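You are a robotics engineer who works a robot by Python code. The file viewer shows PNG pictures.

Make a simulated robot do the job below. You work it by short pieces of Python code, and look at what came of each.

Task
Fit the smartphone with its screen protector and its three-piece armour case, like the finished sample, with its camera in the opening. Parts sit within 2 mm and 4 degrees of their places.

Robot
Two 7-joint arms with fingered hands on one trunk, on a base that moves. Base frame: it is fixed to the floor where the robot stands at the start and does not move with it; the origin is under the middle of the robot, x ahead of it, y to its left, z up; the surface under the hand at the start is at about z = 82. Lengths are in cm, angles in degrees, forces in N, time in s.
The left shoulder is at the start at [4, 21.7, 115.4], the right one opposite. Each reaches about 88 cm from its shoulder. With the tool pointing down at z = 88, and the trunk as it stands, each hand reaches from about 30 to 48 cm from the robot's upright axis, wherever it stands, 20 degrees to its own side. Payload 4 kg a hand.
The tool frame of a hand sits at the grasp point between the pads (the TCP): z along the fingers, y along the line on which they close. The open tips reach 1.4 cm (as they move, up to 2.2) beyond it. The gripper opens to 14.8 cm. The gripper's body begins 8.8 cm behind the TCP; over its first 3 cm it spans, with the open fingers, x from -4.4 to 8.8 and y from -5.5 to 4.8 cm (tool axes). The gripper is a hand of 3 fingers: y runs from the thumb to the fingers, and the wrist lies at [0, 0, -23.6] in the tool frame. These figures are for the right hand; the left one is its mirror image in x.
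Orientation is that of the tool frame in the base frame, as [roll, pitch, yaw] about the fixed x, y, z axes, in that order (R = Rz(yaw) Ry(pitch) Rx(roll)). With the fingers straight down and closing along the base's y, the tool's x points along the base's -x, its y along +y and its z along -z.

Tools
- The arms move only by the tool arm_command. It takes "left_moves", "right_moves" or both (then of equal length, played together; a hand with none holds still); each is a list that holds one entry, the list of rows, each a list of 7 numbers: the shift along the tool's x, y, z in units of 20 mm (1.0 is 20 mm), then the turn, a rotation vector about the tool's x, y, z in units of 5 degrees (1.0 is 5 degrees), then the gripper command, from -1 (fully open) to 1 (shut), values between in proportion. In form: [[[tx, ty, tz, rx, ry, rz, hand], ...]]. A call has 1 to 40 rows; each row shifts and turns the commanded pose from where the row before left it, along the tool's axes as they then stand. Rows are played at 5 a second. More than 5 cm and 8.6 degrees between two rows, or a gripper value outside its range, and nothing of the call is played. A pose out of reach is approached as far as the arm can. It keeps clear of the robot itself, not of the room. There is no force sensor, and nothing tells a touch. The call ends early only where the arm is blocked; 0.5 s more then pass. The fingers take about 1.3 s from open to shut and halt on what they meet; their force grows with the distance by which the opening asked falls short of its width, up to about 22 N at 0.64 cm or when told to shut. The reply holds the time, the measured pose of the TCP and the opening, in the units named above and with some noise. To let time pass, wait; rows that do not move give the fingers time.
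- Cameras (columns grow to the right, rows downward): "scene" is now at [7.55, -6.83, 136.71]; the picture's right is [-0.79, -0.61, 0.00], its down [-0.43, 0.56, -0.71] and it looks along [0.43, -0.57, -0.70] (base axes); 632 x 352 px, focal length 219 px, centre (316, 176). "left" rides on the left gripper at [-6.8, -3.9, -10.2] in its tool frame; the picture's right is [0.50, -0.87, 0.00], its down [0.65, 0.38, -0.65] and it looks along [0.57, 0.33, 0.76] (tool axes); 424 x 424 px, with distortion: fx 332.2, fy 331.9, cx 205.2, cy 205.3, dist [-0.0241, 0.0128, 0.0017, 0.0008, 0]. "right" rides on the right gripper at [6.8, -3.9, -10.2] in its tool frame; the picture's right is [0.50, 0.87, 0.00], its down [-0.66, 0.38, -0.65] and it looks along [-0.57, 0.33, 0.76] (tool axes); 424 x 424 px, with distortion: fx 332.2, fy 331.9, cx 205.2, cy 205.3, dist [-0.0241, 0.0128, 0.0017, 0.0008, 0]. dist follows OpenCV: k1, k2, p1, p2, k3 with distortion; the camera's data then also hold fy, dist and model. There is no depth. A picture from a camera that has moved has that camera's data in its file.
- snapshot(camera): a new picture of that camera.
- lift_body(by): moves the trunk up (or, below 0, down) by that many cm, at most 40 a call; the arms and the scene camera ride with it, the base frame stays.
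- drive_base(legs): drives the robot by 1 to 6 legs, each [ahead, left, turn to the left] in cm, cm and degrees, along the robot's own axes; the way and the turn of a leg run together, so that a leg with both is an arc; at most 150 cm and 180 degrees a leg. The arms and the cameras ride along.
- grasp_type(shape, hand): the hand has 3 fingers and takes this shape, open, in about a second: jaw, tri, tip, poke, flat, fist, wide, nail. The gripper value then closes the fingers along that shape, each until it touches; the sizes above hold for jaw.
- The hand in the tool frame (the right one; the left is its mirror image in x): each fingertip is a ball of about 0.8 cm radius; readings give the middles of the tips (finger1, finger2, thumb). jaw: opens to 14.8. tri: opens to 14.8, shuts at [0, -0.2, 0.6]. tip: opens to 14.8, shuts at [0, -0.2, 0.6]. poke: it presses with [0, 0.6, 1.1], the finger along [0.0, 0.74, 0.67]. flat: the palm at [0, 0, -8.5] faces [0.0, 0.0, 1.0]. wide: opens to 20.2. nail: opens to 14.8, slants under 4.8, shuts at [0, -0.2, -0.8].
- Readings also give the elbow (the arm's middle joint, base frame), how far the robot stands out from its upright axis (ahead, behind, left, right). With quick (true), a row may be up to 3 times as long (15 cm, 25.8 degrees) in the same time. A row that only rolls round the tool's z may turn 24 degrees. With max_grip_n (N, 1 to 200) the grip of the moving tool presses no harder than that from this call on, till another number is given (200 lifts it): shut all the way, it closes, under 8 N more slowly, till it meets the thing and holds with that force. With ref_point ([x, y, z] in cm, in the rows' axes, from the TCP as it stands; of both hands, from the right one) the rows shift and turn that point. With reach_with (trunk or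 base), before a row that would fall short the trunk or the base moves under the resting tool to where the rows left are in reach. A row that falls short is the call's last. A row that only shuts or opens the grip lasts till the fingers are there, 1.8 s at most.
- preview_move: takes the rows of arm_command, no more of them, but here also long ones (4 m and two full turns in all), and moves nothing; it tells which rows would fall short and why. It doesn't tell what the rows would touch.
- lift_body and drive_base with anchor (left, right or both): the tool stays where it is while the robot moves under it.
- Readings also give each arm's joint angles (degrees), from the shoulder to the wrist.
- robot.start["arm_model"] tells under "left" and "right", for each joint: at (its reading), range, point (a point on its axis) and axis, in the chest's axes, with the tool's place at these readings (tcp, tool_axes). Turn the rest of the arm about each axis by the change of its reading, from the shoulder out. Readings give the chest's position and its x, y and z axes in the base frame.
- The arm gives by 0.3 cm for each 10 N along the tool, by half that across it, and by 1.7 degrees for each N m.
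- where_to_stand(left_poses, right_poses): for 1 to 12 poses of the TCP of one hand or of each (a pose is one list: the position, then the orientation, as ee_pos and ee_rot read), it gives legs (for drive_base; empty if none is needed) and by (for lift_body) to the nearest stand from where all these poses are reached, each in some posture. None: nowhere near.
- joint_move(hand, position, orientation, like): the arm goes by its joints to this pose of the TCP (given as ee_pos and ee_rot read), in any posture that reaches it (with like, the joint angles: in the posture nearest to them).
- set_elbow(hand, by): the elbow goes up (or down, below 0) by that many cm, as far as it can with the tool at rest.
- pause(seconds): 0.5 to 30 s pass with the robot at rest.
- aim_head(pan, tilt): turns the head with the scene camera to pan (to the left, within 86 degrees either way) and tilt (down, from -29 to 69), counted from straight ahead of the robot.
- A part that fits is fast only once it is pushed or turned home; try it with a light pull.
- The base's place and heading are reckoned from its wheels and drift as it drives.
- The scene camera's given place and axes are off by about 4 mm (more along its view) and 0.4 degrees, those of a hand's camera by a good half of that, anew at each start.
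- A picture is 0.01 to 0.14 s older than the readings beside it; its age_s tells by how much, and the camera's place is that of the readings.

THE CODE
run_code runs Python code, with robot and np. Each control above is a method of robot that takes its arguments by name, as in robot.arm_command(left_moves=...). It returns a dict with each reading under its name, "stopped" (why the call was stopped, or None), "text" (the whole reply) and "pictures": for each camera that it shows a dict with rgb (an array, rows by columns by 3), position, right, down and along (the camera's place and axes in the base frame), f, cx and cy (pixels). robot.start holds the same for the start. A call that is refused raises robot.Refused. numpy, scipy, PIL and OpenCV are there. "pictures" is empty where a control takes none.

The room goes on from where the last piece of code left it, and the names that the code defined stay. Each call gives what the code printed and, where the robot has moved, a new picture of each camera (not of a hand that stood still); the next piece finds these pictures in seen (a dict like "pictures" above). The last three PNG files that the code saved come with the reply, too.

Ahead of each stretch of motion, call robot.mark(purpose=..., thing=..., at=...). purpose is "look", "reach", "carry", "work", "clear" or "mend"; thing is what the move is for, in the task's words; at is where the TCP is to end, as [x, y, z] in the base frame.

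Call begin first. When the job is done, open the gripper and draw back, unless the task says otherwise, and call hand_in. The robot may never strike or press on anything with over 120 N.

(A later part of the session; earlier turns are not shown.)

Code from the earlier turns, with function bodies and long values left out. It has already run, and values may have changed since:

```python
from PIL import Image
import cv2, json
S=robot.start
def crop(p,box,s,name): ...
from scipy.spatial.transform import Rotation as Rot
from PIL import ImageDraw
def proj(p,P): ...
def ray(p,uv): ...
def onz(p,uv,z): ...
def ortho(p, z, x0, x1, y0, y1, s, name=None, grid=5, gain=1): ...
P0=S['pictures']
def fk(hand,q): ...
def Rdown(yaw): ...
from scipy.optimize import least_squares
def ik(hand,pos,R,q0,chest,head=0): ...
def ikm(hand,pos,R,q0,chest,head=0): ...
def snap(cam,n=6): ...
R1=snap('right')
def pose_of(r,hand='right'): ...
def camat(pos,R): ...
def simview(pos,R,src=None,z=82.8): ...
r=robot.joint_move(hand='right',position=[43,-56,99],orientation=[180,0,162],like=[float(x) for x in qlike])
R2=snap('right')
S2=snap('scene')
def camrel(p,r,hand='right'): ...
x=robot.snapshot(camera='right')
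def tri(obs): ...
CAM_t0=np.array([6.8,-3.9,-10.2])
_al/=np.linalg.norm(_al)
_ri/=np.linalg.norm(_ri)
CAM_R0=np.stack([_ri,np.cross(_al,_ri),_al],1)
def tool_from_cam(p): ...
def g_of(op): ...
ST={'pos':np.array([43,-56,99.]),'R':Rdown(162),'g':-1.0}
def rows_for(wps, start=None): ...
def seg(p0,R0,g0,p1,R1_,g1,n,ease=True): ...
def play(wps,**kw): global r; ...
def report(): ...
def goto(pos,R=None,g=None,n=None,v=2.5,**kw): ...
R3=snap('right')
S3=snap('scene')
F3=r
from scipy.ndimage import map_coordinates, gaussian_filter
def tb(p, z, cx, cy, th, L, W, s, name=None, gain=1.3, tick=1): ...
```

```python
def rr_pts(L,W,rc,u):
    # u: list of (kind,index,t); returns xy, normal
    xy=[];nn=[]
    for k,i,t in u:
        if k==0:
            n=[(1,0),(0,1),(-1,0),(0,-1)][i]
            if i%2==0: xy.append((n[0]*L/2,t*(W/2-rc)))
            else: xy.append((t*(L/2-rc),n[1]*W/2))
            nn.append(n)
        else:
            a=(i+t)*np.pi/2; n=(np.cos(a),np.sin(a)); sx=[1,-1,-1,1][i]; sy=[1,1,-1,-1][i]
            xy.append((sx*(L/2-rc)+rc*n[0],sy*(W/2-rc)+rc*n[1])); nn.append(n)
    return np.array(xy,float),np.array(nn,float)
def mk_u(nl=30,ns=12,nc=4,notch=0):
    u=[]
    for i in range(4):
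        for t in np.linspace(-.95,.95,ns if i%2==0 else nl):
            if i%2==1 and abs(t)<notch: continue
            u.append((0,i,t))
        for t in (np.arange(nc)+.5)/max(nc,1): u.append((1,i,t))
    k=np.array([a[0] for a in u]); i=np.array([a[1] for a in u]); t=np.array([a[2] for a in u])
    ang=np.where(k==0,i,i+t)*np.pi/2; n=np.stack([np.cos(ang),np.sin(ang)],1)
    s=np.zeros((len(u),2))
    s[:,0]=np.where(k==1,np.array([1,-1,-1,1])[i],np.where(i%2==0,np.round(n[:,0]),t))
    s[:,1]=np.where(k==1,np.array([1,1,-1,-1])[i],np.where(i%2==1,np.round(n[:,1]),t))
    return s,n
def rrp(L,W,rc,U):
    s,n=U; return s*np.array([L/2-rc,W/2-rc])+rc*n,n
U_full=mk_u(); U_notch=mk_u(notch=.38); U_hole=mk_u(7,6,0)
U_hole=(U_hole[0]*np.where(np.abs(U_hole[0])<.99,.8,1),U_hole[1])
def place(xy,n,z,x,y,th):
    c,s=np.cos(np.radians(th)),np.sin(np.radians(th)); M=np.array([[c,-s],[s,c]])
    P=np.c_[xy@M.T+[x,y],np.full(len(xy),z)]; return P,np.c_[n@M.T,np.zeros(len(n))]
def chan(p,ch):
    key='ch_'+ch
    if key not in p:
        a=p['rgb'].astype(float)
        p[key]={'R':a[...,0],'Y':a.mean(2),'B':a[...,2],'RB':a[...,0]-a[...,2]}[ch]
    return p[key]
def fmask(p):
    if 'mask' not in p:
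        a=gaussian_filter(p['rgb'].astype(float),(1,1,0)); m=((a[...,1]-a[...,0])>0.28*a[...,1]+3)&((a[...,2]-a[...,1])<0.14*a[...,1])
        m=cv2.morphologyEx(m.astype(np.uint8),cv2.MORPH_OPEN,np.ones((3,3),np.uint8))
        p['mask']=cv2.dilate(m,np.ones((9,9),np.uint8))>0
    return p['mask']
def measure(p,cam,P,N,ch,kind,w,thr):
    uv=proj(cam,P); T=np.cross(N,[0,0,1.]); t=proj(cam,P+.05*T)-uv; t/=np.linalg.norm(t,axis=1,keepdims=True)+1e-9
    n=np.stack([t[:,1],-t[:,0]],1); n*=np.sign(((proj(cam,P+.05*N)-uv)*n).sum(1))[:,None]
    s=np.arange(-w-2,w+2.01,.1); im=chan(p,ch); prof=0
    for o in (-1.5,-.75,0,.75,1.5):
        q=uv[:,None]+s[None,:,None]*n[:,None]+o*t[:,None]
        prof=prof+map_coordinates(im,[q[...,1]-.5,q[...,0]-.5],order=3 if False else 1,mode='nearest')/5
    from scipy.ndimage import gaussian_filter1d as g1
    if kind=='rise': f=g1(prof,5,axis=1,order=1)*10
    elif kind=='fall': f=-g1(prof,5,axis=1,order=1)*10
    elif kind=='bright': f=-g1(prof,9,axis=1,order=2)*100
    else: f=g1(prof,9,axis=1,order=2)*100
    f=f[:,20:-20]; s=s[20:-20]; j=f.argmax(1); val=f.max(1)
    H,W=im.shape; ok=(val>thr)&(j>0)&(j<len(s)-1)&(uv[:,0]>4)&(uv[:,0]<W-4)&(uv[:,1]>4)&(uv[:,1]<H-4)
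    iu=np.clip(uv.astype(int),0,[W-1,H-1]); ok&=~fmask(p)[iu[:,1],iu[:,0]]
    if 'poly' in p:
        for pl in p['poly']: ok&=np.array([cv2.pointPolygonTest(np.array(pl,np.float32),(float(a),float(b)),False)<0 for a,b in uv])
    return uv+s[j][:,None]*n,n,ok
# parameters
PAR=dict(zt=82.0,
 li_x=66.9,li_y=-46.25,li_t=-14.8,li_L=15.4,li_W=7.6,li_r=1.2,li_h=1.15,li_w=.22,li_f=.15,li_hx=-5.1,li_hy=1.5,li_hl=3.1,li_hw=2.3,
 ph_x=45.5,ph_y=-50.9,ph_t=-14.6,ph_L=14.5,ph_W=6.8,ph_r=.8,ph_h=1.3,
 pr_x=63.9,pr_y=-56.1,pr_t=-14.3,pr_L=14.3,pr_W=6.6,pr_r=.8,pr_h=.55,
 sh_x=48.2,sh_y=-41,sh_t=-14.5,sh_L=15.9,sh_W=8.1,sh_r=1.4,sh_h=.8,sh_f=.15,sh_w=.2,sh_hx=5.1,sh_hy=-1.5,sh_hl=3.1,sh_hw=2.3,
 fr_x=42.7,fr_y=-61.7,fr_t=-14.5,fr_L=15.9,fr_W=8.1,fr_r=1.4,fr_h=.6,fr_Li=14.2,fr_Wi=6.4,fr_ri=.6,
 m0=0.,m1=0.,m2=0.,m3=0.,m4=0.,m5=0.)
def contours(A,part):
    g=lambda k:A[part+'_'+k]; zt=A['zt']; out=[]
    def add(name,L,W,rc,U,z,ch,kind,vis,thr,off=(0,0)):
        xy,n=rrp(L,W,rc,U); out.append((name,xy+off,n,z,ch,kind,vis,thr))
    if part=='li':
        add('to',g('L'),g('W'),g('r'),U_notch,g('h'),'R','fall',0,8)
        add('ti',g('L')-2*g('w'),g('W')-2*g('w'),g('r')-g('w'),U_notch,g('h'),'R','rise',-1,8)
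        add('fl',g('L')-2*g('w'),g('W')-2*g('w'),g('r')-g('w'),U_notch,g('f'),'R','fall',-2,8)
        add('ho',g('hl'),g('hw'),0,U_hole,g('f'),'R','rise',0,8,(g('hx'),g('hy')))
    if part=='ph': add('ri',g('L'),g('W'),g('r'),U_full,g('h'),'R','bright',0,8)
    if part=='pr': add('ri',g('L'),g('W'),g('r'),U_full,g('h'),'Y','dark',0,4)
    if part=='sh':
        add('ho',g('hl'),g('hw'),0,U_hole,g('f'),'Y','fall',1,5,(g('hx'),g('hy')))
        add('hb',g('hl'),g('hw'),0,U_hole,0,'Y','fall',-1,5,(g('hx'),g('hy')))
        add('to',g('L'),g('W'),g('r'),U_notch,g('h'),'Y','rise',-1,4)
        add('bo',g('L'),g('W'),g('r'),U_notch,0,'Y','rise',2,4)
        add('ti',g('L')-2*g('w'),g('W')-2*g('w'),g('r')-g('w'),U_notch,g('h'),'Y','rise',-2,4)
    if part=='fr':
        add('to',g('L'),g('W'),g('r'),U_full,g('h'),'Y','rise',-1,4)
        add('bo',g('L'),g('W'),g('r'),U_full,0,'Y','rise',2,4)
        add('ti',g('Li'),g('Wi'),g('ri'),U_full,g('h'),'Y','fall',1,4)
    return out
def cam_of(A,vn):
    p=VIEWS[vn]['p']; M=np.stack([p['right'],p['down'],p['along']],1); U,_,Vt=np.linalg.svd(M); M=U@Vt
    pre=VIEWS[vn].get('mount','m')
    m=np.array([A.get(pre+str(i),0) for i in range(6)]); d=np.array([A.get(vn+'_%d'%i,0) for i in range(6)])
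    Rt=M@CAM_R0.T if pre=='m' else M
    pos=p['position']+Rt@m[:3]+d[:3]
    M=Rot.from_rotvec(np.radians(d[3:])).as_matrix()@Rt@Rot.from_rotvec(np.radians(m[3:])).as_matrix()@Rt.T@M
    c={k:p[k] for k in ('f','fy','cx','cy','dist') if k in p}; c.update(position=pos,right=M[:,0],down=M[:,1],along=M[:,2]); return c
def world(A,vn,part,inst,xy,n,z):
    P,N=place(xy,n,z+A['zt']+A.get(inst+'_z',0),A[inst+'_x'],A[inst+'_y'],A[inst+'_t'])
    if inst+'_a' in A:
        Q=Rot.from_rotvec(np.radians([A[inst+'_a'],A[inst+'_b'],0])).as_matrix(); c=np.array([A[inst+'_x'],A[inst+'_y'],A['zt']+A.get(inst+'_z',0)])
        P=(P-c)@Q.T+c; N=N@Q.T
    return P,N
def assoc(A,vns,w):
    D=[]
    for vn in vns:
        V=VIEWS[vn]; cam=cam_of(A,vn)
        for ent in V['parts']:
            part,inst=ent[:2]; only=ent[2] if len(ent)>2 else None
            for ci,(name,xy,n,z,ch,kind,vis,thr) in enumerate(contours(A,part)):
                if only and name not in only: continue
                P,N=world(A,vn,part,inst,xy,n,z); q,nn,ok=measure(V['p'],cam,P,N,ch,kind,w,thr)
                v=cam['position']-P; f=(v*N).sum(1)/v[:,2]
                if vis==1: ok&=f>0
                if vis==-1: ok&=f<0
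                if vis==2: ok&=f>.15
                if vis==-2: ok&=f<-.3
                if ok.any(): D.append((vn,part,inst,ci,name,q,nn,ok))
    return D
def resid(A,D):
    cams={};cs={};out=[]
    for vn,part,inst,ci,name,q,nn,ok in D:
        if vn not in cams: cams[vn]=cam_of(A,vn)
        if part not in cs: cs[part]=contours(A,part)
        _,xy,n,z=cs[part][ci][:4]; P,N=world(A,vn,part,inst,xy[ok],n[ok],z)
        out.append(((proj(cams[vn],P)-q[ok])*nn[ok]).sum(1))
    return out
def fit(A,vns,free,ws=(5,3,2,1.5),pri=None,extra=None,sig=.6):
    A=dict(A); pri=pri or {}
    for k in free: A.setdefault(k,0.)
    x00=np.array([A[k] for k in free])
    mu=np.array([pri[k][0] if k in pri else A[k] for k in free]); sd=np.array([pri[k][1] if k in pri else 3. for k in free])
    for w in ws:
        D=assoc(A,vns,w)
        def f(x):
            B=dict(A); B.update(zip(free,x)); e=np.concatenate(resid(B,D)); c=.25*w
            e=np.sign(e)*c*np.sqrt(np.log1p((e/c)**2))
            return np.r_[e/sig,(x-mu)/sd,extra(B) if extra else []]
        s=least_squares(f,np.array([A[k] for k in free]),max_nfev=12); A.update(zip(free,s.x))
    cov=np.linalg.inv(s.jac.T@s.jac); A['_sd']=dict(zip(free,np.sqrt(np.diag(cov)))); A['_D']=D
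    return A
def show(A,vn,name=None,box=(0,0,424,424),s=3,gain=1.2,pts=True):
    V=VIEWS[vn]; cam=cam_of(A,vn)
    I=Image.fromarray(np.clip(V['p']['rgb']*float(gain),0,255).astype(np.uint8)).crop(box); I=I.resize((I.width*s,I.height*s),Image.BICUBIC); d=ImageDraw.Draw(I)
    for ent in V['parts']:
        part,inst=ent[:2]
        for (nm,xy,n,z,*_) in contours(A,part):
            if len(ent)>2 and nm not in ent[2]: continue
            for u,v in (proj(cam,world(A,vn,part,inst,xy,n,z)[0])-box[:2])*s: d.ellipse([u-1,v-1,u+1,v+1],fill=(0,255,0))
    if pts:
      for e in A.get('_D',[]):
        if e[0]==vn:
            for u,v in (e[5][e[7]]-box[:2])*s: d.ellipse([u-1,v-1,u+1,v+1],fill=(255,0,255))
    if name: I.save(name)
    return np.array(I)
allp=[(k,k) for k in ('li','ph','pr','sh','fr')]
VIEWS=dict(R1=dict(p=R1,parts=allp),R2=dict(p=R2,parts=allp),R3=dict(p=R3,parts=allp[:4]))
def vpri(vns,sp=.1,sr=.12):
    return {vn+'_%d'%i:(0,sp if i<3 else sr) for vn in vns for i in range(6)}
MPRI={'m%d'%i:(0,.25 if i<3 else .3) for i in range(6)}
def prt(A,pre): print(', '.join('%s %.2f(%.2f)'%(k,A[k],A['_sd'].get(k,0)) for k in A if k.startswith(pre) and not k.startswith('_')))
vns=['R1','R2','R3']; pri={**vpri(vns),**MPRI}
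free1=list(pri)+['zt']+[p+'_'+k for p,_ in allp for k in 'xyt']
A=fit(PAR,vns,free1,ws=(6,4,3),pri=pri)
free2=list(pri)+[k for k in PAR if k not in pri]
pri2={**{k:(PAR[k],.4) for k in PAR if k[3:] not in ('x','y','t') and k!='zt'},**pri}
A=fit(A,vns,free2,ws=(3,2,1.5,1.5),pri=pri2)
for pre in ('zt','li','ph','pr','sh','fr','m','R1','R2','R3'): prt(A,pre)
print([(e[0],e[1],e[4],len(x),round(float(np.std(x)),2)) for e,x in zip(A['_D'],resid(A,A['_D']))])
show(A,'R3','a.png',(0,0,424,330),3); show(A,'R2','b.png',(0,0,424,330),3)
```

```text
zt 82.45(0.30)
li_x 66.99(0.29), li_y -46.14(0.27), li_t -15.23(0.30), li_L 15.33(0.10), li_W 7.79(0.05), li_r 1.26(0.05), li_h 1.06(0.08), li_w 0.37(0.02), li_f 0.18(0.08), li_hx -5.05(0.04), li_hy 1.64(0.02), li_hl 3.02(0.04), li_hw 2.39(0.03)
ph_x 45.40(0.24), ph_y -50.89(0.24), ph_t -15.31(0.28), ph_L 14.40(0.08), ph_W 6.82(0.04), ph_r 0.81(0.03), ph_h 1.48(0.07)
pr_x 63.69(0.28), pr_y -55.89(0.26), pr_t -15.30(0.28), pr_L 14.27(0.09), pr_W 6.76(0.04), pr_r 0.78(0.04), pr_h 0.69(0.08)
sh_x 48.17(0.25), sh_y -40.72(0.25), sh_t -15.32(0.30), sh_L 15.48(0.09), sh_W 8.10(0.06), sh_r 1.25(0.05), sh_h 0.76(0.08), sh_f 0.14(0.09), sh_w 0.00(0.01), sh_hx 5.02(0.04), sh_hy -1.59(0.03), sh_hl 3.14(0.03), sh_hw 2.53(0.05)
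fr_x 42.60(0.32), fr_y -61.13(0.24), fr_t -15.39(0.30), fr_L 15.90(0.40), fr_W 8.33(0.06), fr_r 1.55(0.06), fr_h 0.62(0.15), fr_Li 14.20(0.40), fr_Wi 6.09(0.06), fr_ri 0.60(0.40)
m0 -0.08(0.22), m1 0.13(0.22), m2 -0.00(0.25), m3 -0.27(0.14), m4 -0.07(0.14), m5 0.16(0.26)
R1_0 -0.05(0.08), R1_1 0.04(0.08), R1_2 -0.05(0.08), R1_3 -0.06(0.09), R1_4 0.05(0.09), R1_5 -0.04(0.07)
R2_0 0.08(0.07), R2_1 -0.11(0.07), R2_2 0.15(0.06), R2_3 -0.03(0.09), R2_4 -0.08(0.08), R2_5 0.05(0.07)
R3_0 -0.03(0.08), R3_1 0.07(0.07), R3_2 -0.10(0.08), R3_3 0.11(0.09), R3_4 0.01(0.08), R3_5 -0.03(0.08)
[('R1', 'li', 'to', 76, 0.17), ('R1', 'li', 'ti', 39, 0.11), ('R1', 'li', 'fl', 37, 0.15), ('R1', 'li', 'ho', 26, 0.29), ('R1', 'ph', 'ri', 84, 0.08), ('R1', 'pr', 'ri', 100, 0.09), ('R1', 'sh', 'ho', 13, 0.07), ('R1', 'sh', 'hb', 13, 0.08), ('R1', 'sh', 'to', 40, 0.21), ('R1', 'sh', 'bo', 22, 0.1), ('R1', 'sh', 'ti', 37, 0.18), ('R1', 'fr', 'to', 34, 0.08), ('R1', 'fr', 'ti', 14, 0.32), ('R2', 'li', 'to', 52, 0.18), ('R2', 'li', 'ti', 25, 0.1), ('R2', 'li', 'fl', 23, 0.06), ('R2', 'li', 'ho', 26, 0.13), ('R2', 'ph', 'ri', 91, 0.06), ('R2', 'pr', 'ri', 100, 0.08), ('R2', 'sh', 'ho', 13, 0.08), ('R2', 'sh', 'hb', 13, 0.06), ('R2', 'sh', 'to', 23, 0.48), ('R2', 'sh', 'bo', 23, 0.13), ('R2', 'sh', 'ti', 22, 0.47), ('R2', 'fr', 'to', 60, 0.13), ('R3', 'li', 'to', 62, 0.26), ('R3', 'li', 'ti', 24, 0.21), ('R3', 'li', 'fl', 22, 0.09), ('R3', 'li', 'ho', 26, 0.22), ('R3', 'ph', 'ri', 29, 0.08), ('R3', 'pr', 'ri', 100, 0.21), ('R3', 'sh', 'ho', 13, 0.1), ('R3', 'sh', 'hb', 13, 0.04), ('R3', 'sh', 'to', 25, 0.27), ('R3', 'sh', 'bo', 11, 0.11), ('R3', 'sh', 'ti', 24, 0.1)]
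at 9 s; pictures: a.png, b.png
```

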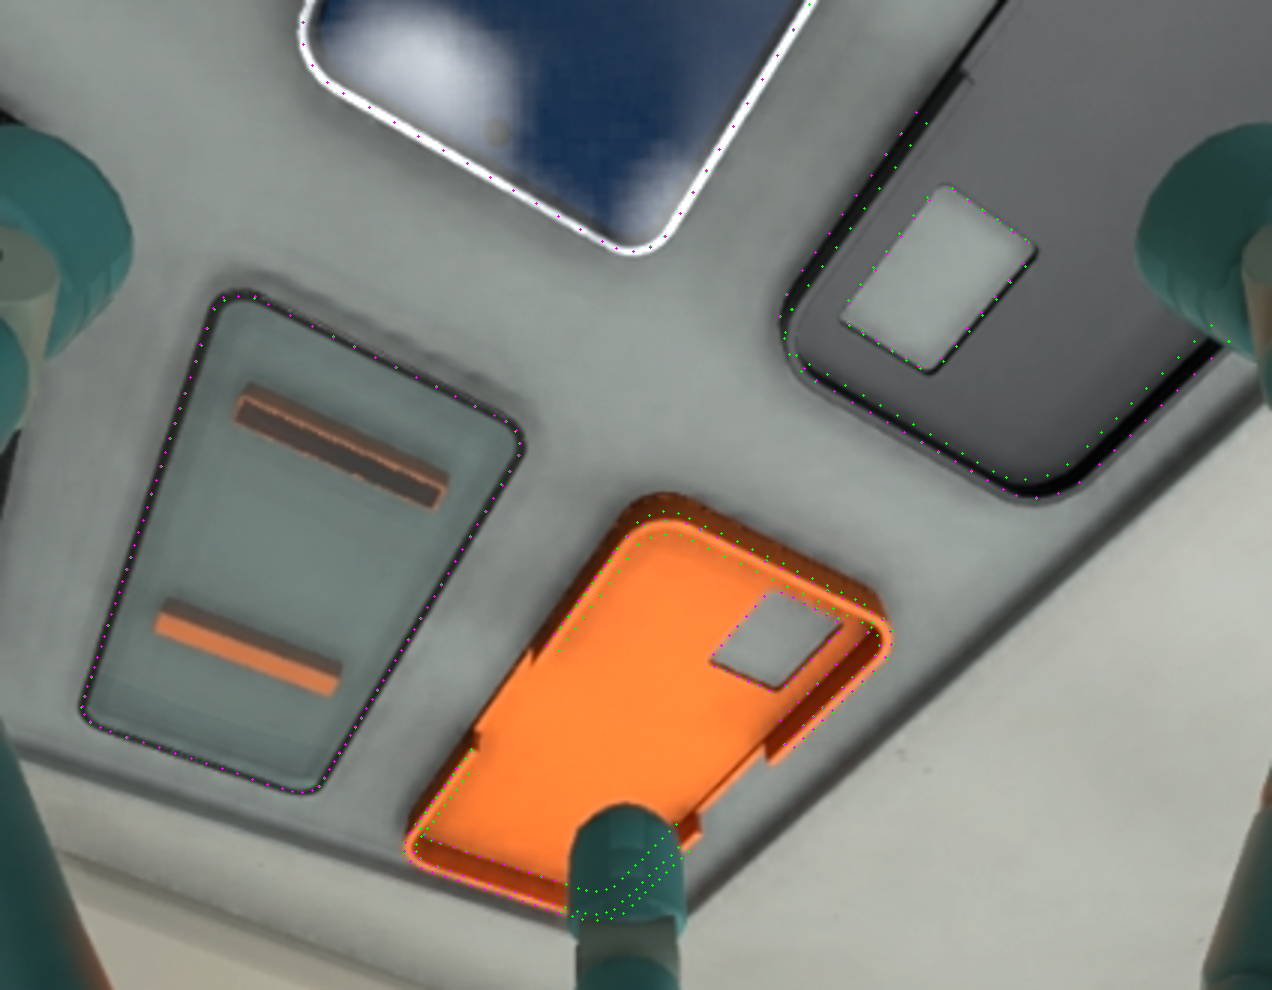

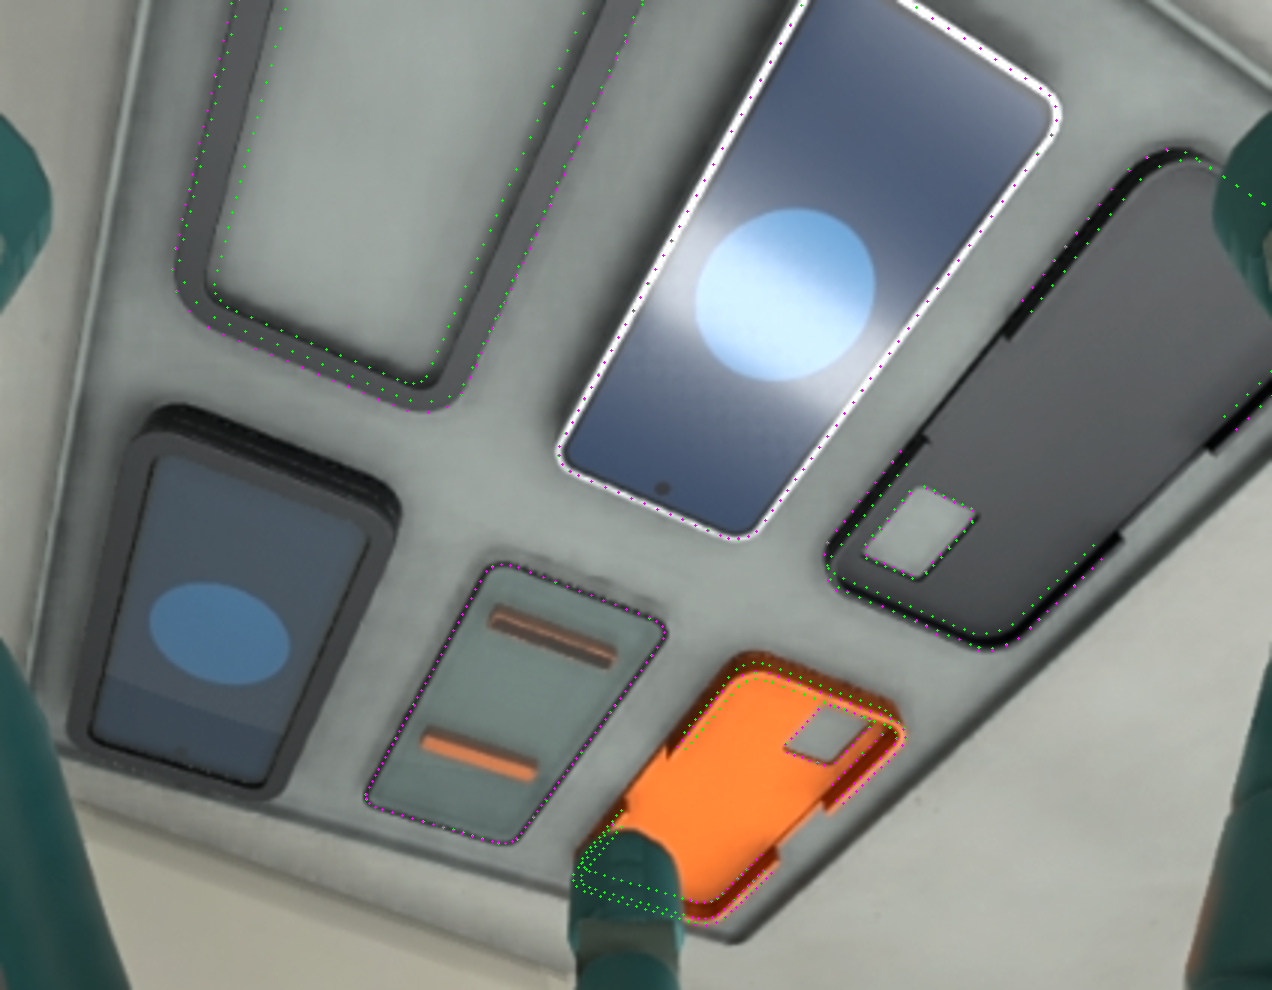

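```python
def toolcam(m=np.zeros(6)):
    M=Rot.from_rotvec(np.radians(m[3:])).as_matrix()@CAM_R0
    c={k:R1[k] for k in ('f','fy','cx','cy','dist')}; c.update(position=CAM_t0+m[:3],right=M[:,0],down=M[:,1],along=M[:,2]); return c
def tipsview(p,tips,name,m=np.zeros(6),s=5,gain=2.0):
    c=toolcam(m); ims=[]
    for t in tips:
        t=np.array(t); uv=proj(c,t); box=(int(uv[0])-45,int(uv[1])-45,int(uv[0])+45,int(uv[1])+105)
        I=Image.fromarray(np.clip(p['rgb']*float(gain),0,255).astype(np.uint8)).crop(box); I=I.resize((I.width*s,I.height*s),Image.BICUBIC); d=ImageDraw.Draw(I)
        v=t-c['position']; v/=np.linalg.norm(v); e1=np.cross(v,[0,0,1.]); e1/=np.linalg.norm(e1); e2=np.cross(v,e1)
        for a in np.linspace(0,2*np.pi,40):
            u,w=(proj(c,t+.8*(np.cos(a)*e1+np.sin(a)*e2))-box[:2])*s; d.ellipse([u-1,w-1,u+1,w+1],fill=(255,0,0))
        u,w=(uv-box[:2])*s; d.ellipse([u-2,w-2,u+2,w+2],fill=(255,255,0)); ims.append(np.array(I))
    Image.fromarray(np.hstack(ims)).save(name)
tipsview(R3,F3['right_fingertips'],'a.png',s=4)
crop(S3,(60,130,200,250),8,'b.png')
crop(P0['right'],(270,310,400,424),8,'c.png')
print(F3["right joints allow a turn about the tool's z of"])
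```

```text
[60.0, -290.0]
at 9 s; pictures: a.png, b.png, c.png
```

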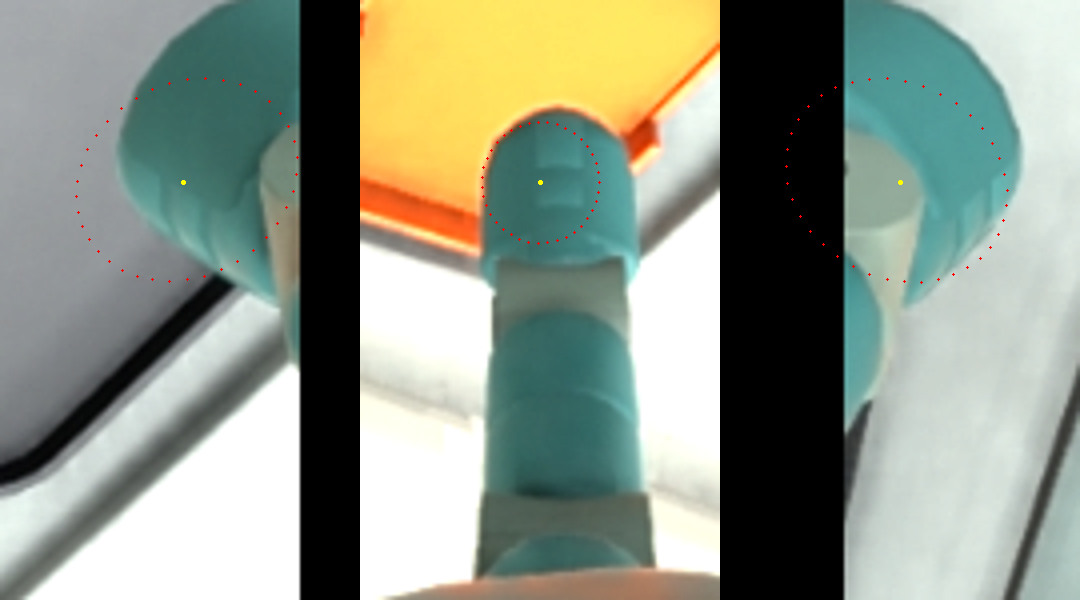

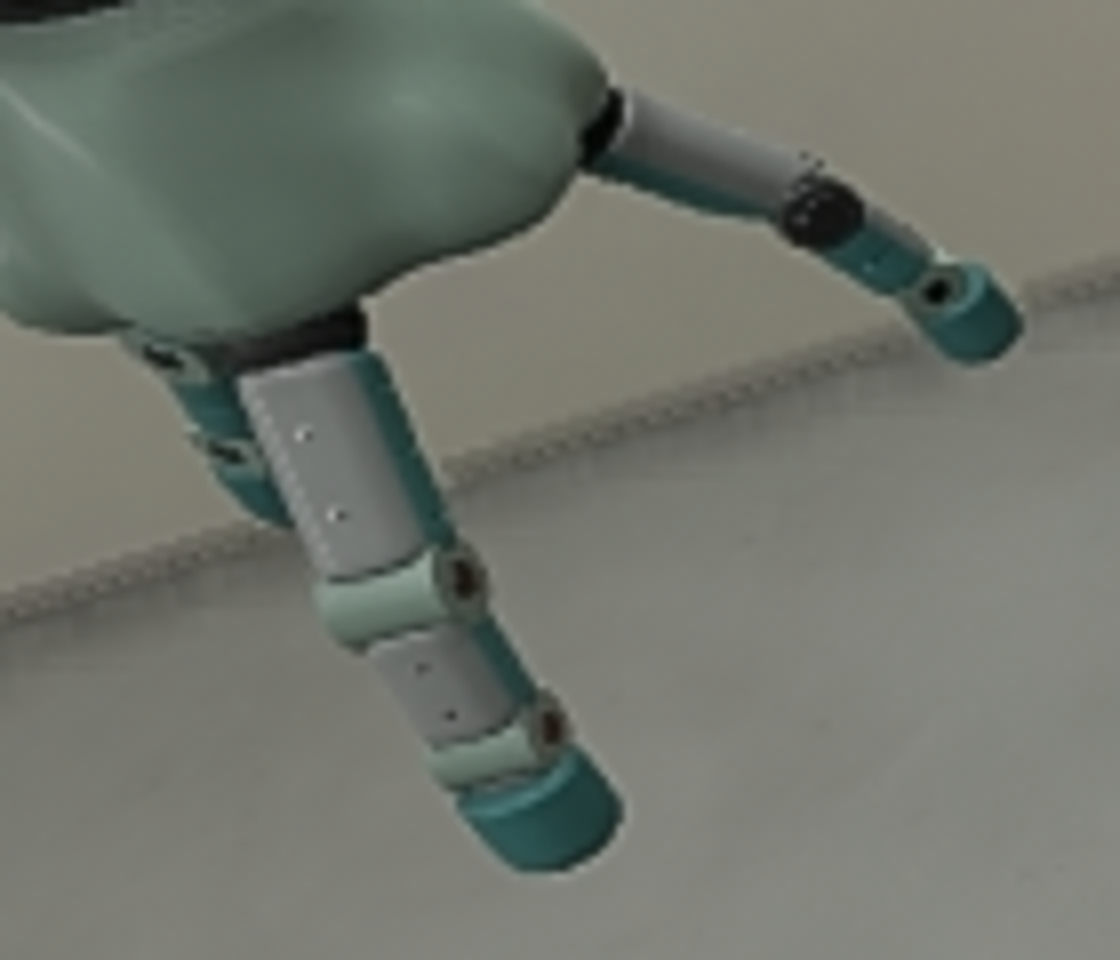

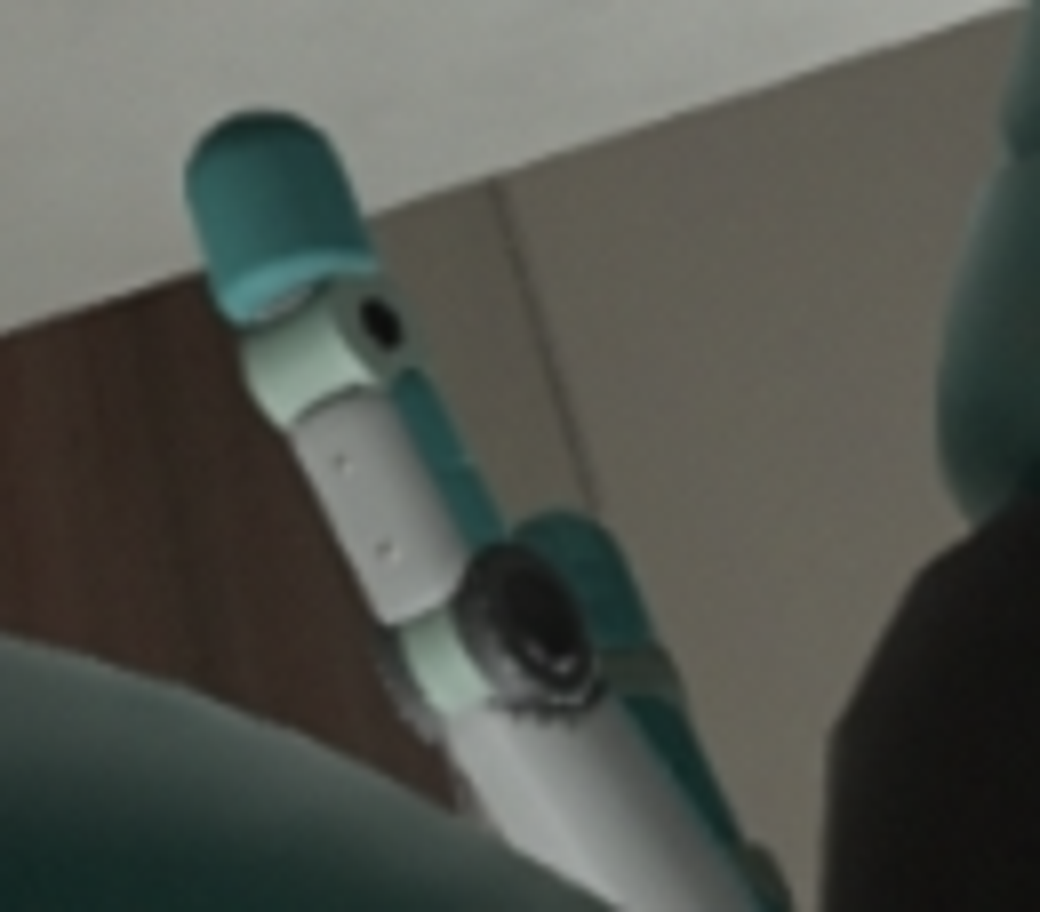

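```python
def cv(A,vn):
    c=cam_of(A,vn); c['rgb']=VIEWS[vn]['p']['rgb']; return c
ex=np.array([np.cos(np.radians(-15.3)),np.sin(np.radians(-15.3))]); ey=np.array([-ex[1],ex[0]])
c0=np.array([A['li_x'],A['li_y']])+3*ey
Image.fromarray(np.hstack([tb(cv(A,v),A['zt'],c0[0],c0[1],-15.3,24,10,42,gain=1.5) for v in vns])).save('a.png')
import matplotlib; matplotlib.use('Agg'); import matplotlib.pyplot as plt
fig,ax=plt.subplots(2,1,figsize=(11,9))
for v in vns+['S3','P0']:
    c=cv(A,v) if v in vns else (S3 if v=='S3' else P0['right'])
    ys=np.arange(4,9,.02); xs=np.arange(-9,-6,.1)
    XY=np.array([A['li_x'],A['li_y']])+xs[:,None,None]*ex+ys[None,:,None]*ey
    uv=proj(c,np.concatenate([XY,np.full(XY.shape[:2]+(1,),A['zt'])],-1))
    pr=map_coordinates(c['rgb'].mean(2),[uv[...,1]-.5,uv[...,0]-.5],order=1).mean(0)
    d=c['position']-np.r_[np.array([A['li_x'],A['li_y']])+6*ey,A['zt']]
    ax[0].plot(ys,pr,label='%s slope %.2f'%(v,-(d[:2]@ey)/d[2]))
ax[0].legend(); ax[0].grid(); ax[1].imshow(R3['rgb'][110:260,270:424]); plt.savefig('b.png')
crop(P0['right'],(150,50,230,130),12,'c.png')
```

```text
Traceback (most recent call last):
  File "code19", line 7, in <module>
    import matplotlib; matplotlib.use('Agg'); import matplotlib.pyplot as plt
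    ^^^^^^^^^^^^^^^^^
ModuleNotFoundError: No module named 'matplotlib'
at 9 s; pictures: a.png
```

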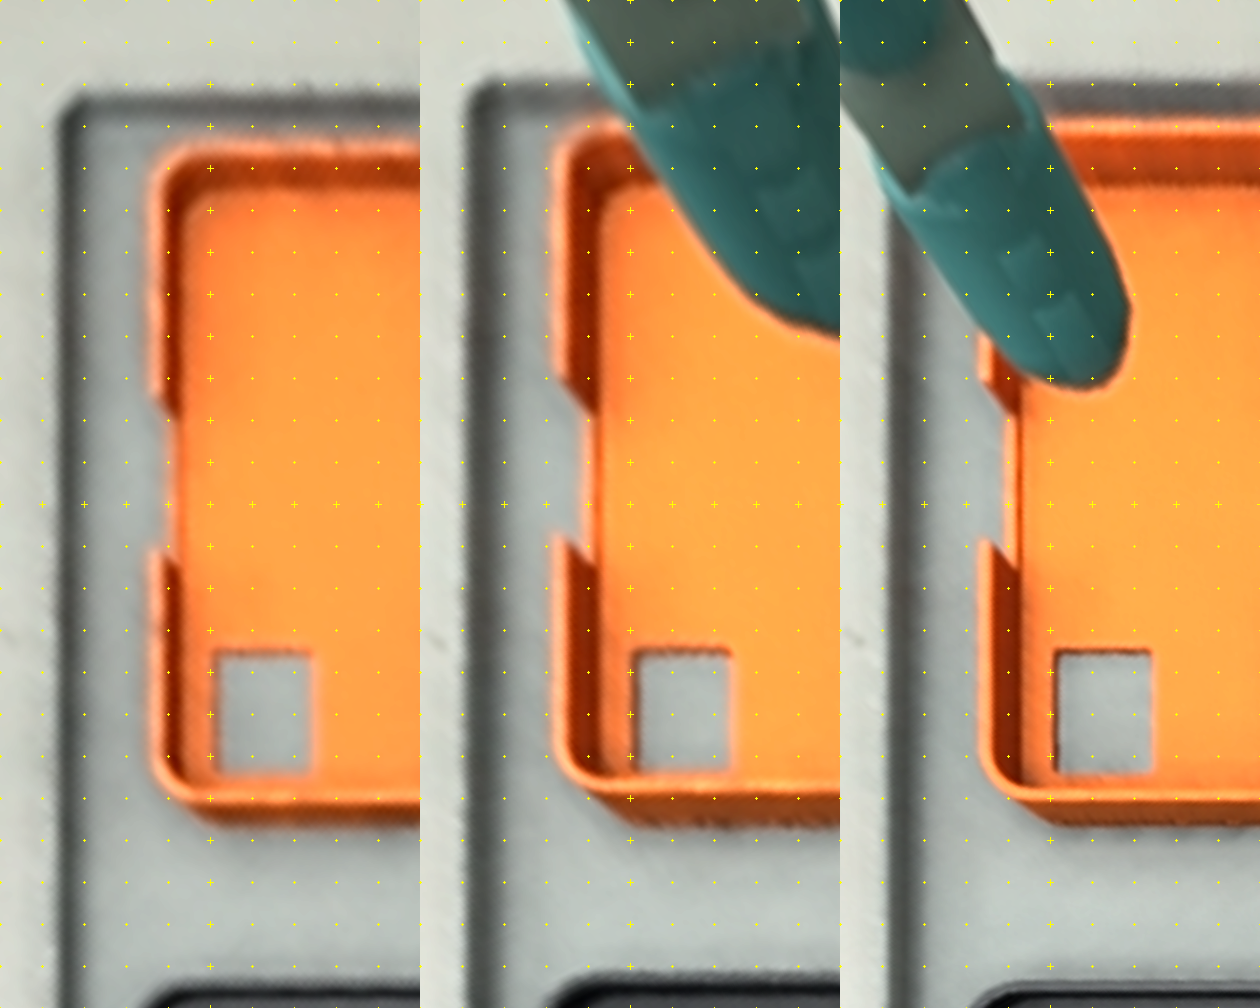

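```python
def sdf(P,L,W,rc):
    q=np.abs(P)-np.array([L/2-rc,W/2-rc]); return np.linalg.norm(np.maximum(q,0),axis=-1)+np.minimum(q.max(-1),0)-rc
DIRS=np.array([[.866,.5],[-.866,.5],[0,-1]])
def tips_in_part(cx,cy,dl,rr_):
    # hand centre (cx,cy) in the part's frame, hand yaw = part heading+180+dl
    a=np.radians(dl); X=-np.array([np.cos(a),np.sin(a)]); Y=np.array([-np.sin(a),np.cos(a)])
    return np.array([cx,cy])+np.reshape(rr_,(-1,1))*(DIRS[:,:1]*X+DIRS[:,1:]*Y)
for off,rad in ((0,.8),(.2,1.0)):
  for d in (2.3,2.5,2.7):
    def f(x):
        T=tips_in_part(x[0],x[1],x[2],x[3]+off); return np.r_[sdf(T,15.25,7.7,1.2)-rad,T[2,0]+d]
    s=least_squares(f,[-2.4,1.5,2,6.1]); print(off,rad,d,s.x.round(2),tips_in_part(*s.x[:3],s.x[3]+off).round(2).tolist())
```

```text
0 0.8 2.3 [-2.83  1.22  5.42  5.88] [[-8.18, 3.66], [1.96, 4.62], [-2.28, -4.64]]
0 0.8 2.5 [-2.93  1.22  4.95  5.85] [[-8.23, 3.69], [1.86, 4.57], [-2.43, -4.61]]
0 0.8 2.7 [-3.03  1.22  4.49  5.81] [[-8.28, 3.72], [1.76, 4.51], [-2.58, -4.58]]
0.2 1.0 2.3 [-2.83  1.25  5.49  5.9 ] [[-8.38, 3.78], [2.13, 4.79], [-2.25, -4.82]]
0.2 1.0 2.5 [-2.93  1.25  5.05  5.87] [[-8.43, 3.81], [2.03, 4.73], [-2.4, -4.79]]
0.2 1.0 2.7 [-3.03  1.25  4.6   5.83] [[-8.48, 3.84], [1.93, 4.68], [-2.55, -4.76]]
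at 9 s; pictures: none, as the robot has not moved
```

```python
for off,rad in ((0,.8),(.2,1.0)):
  for d in (1.9,2.0,2.1,2.15):
    def f(x):
        T=tips_in_part(x[0],x[1],x[2],x[3]+off); return np.r_[sdf(T,15.25,7.7,1.2)-rad,T[2,0]+d]
    s=least_squares(f,[-2.2,1.5,1,6.1]); print(off,rad,d,s.x.round(2),tips_in_part(*s.x[:3],s.x[3]+off).round(2).tolist(),s.fun.round(2))
# finger 2's centre line in the picture, for the camera's sideways offset
for p in (R2,R3):
    a=p['rgb'].astype(float); t=a[...,1]-a[...,0]
    for v in (300,310,345,355,375):
        row=a[v-1:v+2,170:250].mean((0,2)); g=np.gradient(row); i=np.argmin(g[:40]); j=40+np.argmax(g[40:])
        sub=lambda k:k+0.5*(g[k-1]-g[k+1])/(g[k-1]-2*g[k]+g[k+1])
        print(v,round(170.5+(sub(i)+sub(j))/2,2),round(sub(j)-sub(i),1),end=' | ')
    print()
c=toolcam(); print(proj(c,np.array([[-7.1,4.1,0.6],[-7.1,4.1,-1],[-5.2,3,-4]])), F3['right_fingertips'])
```

```text
0 0.8 1.9 [-2.05  1.46  1.45  6.11] [[-7.42, 4.38], [3.16, 4.65], [-1.9, -4.65]] [-0. -0. -0. -0.]
0 0.8 2.0 [-2.21  1.43  2.01  6.08] [[-7.58, 4.28], [2.94, 4.65], [-2.0, -4.65]] [ 0. -0. -0. -0.]
0 0.8 2.1 [-2.4   1.38  2.84  6.03] [[-7.77, 4.13], [2.67, 4.65], [-2.1, -4.65]] [ 0. -0. -0. -0.]
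0 0.8 2.15 [-2.52  1.34  3.49  6.  ] [[-7.88, 4.02], [2.49, 4.65], [-2.15, -4.65]] [-0. -0. -0. -0.]
0.2 1.0 1.9 [-2.16  1.47  2.37  6.12] [[-7.76, 4.4], [3.18, 4.85], [-1.9, -4.85]] [ 0. -0. -0. -0.]
0.2 1.0 2.0 [-2.36  1.41  3.3   6.07] [[-7.96, 4.23], [2.88, 4.85], [-2.0, -4.85]] [ 0. -0. -0. -0.]
0.2 1.0 2.1 [-2.73  1.25  5.93  5.93] [[-8.33, 3.75], [2.23, 4.85], [-2.1, -4.85]] [ 0. -0. -0.  0.]
0.2 1.0 2.15 [-2.76  1.25  5.82  5.92] [[-8.34, 3.76], [2.21, 4.83], [-2.14, -4.84]] [ 0.02 -0.02 -0.01  0.01]
300 217.1 54.6 | 310 207.22 35.8 | 345 209.4 38.1 | 355 209.69 39.7 | 375 210.41 45.7 | 
300 212.63 46.1 | 310 208.13 35.5 | 345 209.51 38.2 | 355 209.51 38.7 | 375 210.4 43.9 | 
[[204.82824783 295.56042153]
 [204.81446645 321.64019439]
 [204.66512428 360.05017529]] [[6.28, 3.68, 0.62], [-6.37, 3.64, 0.59], [0.01, -7.29, 0.57]]
at 9 s; pictures: none, as the robot has not moved
```

```python
def fing_extra(B):
    c=toolcam(np.array([B['m%d'%i] for i in range(6)]))
    uv=proj(c,np.array([[-5.2*.866,5.2*.5,-2.6],[-4.0*.866,4.0*.5,-4.6]]))
    return (uv[:,0]-np.array([209.45,210.4]))/.4
def contours(A,part):
    g=lambda k:A[part+'_'+k]; out=[]
    def add(name,L,W,rc,U,z,ch,kind,vis,thr,off=(0,0)):
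        xy,n=rrp(L,W,rc,U); out.append((name,xy+off,n,z,ch,kind,vis,thr))
    if part=='li':
        add('to',g('L'),g('W'),g('r'),U_notch,g('h'),'R','fall',0,8)
        add('ti',g('L')-2*g('w'),g('W')-2*g('w'),g('r')-g('w'),U_notch,g('h'),'R','rise',-2,8)
        add('fl',g('L')-2*g('w'),g('W')-2*g('w'),g('r')-g('w'),U_notch,g('f'),'R','fall',-2,8)
        add('ho',g('hl'),g('hw'),0,U_hole,g('f'),'R','rise',0,8,(g('hx'),g('hy')))
    if part=='ph': add('ri',g('L'),g('W'),g('r'),U_full,g('h'),'R','bright',0,8)
    if part=='pr': add('ri',g('L'),g('W'),g('r'),U_full,g('h'),'Y','dark',0,4)
    if part=='sh':
        add('ho',g('hl'),g('hw'),0,U_hole,g('f'),'Y','fall',1,5,(g('hx'),g('hy')))
        add('hb',g('hl'),g('hw'),0,U_hole,0,'Y','fall',-1,5,(g('hx'),g('hy')))
        add('to',g('L'),g('W'),g('r'),U_notch,g('h'),'Y','fall',2,3)
        add('bo',g('L'),g('W'),g('r'),U_notch,0,'Y','rise',2,4)
        add('ti',g('L')-2*g('w'),g('W')-2*g('w'),g('r')-g('w'),U_notch,g('h'),'Y','rise',-2,4)
        add('fl',g('L')-2*g('w'),g('W')-2*g('w'),g('r')-g('w'),U_notch,g('f'),'Y','fall',-2,4)
    if part=='fr':
        add('to',g('L'),g('W'),g('r'),U_full,g('h'),'Y','rise',-1,4)
        add('bo',g('L'),g('W'),g('r'),U_full,0,'Y','rise',2,4)
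        add('ti',g('Li'),g('Wi'),g('ri'),U_full,g('h'),'Y','fall',1,4)
    return out
A.update(sh_w=.18,sh_L=15.75,sh_W=8.2,sh_r=1.4,sh_x=A['sh_x']-.05,fr_Wi=6.6,fr_L=15.9,fr_Li=14.2)
A=fit(A,vns,free2,ws=(3,2,1.5,1.5),pri=pri2,extra=fing_extra)
for pre in ('zt','li','ph','pr','sh','fr','m','R1','R2','R3'): prt(A,pre)
def grip_pose(x,y,t,cx,cy,dl,z):
    e1=np.array([np.cos(np.radians(t)),np.sin(np.radians(t))]); e2=np.array([-e1[1],e1[0]])
    return np.r_[np.array([x,y])+cx*e1+cy*e2,z],Rdown(t+180+dl)
gp,gR=grip_pose(A['li_x'],A['li_y'],A['li_t'],-2.3,1.46,2.5,86.6); print(gp)
print(robot.preview_move(right_moves=[rows_for([(gp,gR,0)])])['text'])
robot.mark(purpose="reach",thing="orange liner of the case",at=[float(gp[0]),float(gp[1]),84.0])
goto(gp,gR,g_of(11.8))
R4=snap('right'); F4=r
crop(R4,(0,0,424,424),3,'a.png')
```

```text
zt 82.42(0.30)
li_x 67.03(0.28), li_y -46.43(0.13), li_t -15.32(0.28), li_L 15.33(0.10), li_W 7.78(0.05), li_r 1.27(0.05), li_h 1.12(0.07), li_w 0.37(0.02), li_f 0.23(0.07), li_hx -5.05(0.04), li_hy 1.64(0.02), li_hl 3.01(0.04), li_hw 2.39(0.03)
ph_x 45.45(0.23), ph_y -51.14(0.11), ph_t -15.41(0.27), ph_L 14.38(0.08), ph_W 6.81(0.04), ph_r 0.82(0.03), ph_h 1.56(0.06)
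pr_x 63.71(0.27), pr_y -56.17(0.11), pr_t -15.40(0.27), pr_L 14.25(0.08), pr_W 6.75(0.04), pr_r 0.78(0.04), pr_h 0.76(0.07)
sh_x 48.28(0.24), sh_y -40.89(0.14), sh_t -15.43(0.28), sh_L 15.82(0.17), sh_W 8.25(0.10), sh_r 1.49(0.11), sh_h 0.87(0.02), sh_f 0.29(0.03), sh_w 0.22(0.10), sh_hx 4.99(0.04), sh_hy -1.70(0.05), sh_hl 3.18(0.03), sh_hw 2.61(0.03)
fr_x 42.64(0.31), fr_y -61.36(0.13), fr_t -15.50(0.29), fr_L 15.90(0.40), fr_W 8.32(0.06), fr_r 1.55(0.06), fr_h 0.67(0.15), fr_Li 14.20(0.40), fr_Wi 6.09(0.06), fr_ri 0.60(0.40)
m0 -0.18(0.19), m1 -0.10(0.12), m2 0.00(0.25), m3 -0.27(0.14), m4 -0.08(0.14), m5 0.26(0.25)
R1_0 -0.08(0.08), R1_1 0.01(0.08), R1_2 -0.07(0.08), R1_3 -0.02(0.09), R1_4 0.05(0.09), R1_5 -0.05(0.07)
R2_0 0.11(0.07), R2_1 -0.08(0.07), R2_2 0.15(0.06), R2_3 -0.04(0.08), R2_4 -0.08(0.08), R2_5 0.04(0.07)
R3_0 -0.03(0.08), R3_1 0.07(0.07), R3_2 -0.09(0.08), R3_3 0.09(0.08), R3_4 0.00(0.08), R3_5 -0.02(0.08)
[ 65.20239555 -44.41824883  86.6       ]
every row is in reach
right fingertips at the last pose, as now bent (base frame): [[59.9, -39.4, 86.0], [72.3, -42.2, 86.0], [63.6, -51.5, 86.0]]
stopped None | cmd [ 65.2  -44.42  86.6 ] [180.     0.   167.18] | read [65.42, -44.67, 86.59] [180.0, -0.3, 167.4] open 11.55
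  tips [[5.68, 3.31, 0.57], [-5.63, 3.31, 0.64], [0.07, -6.78, 0.59]] q [88.0, 42.9, -96.5, 78.9, -120.0, 98.4, 108.7] chest z 115.63 t 10.9
at 11 s; pictures: scene, right, a.png
```

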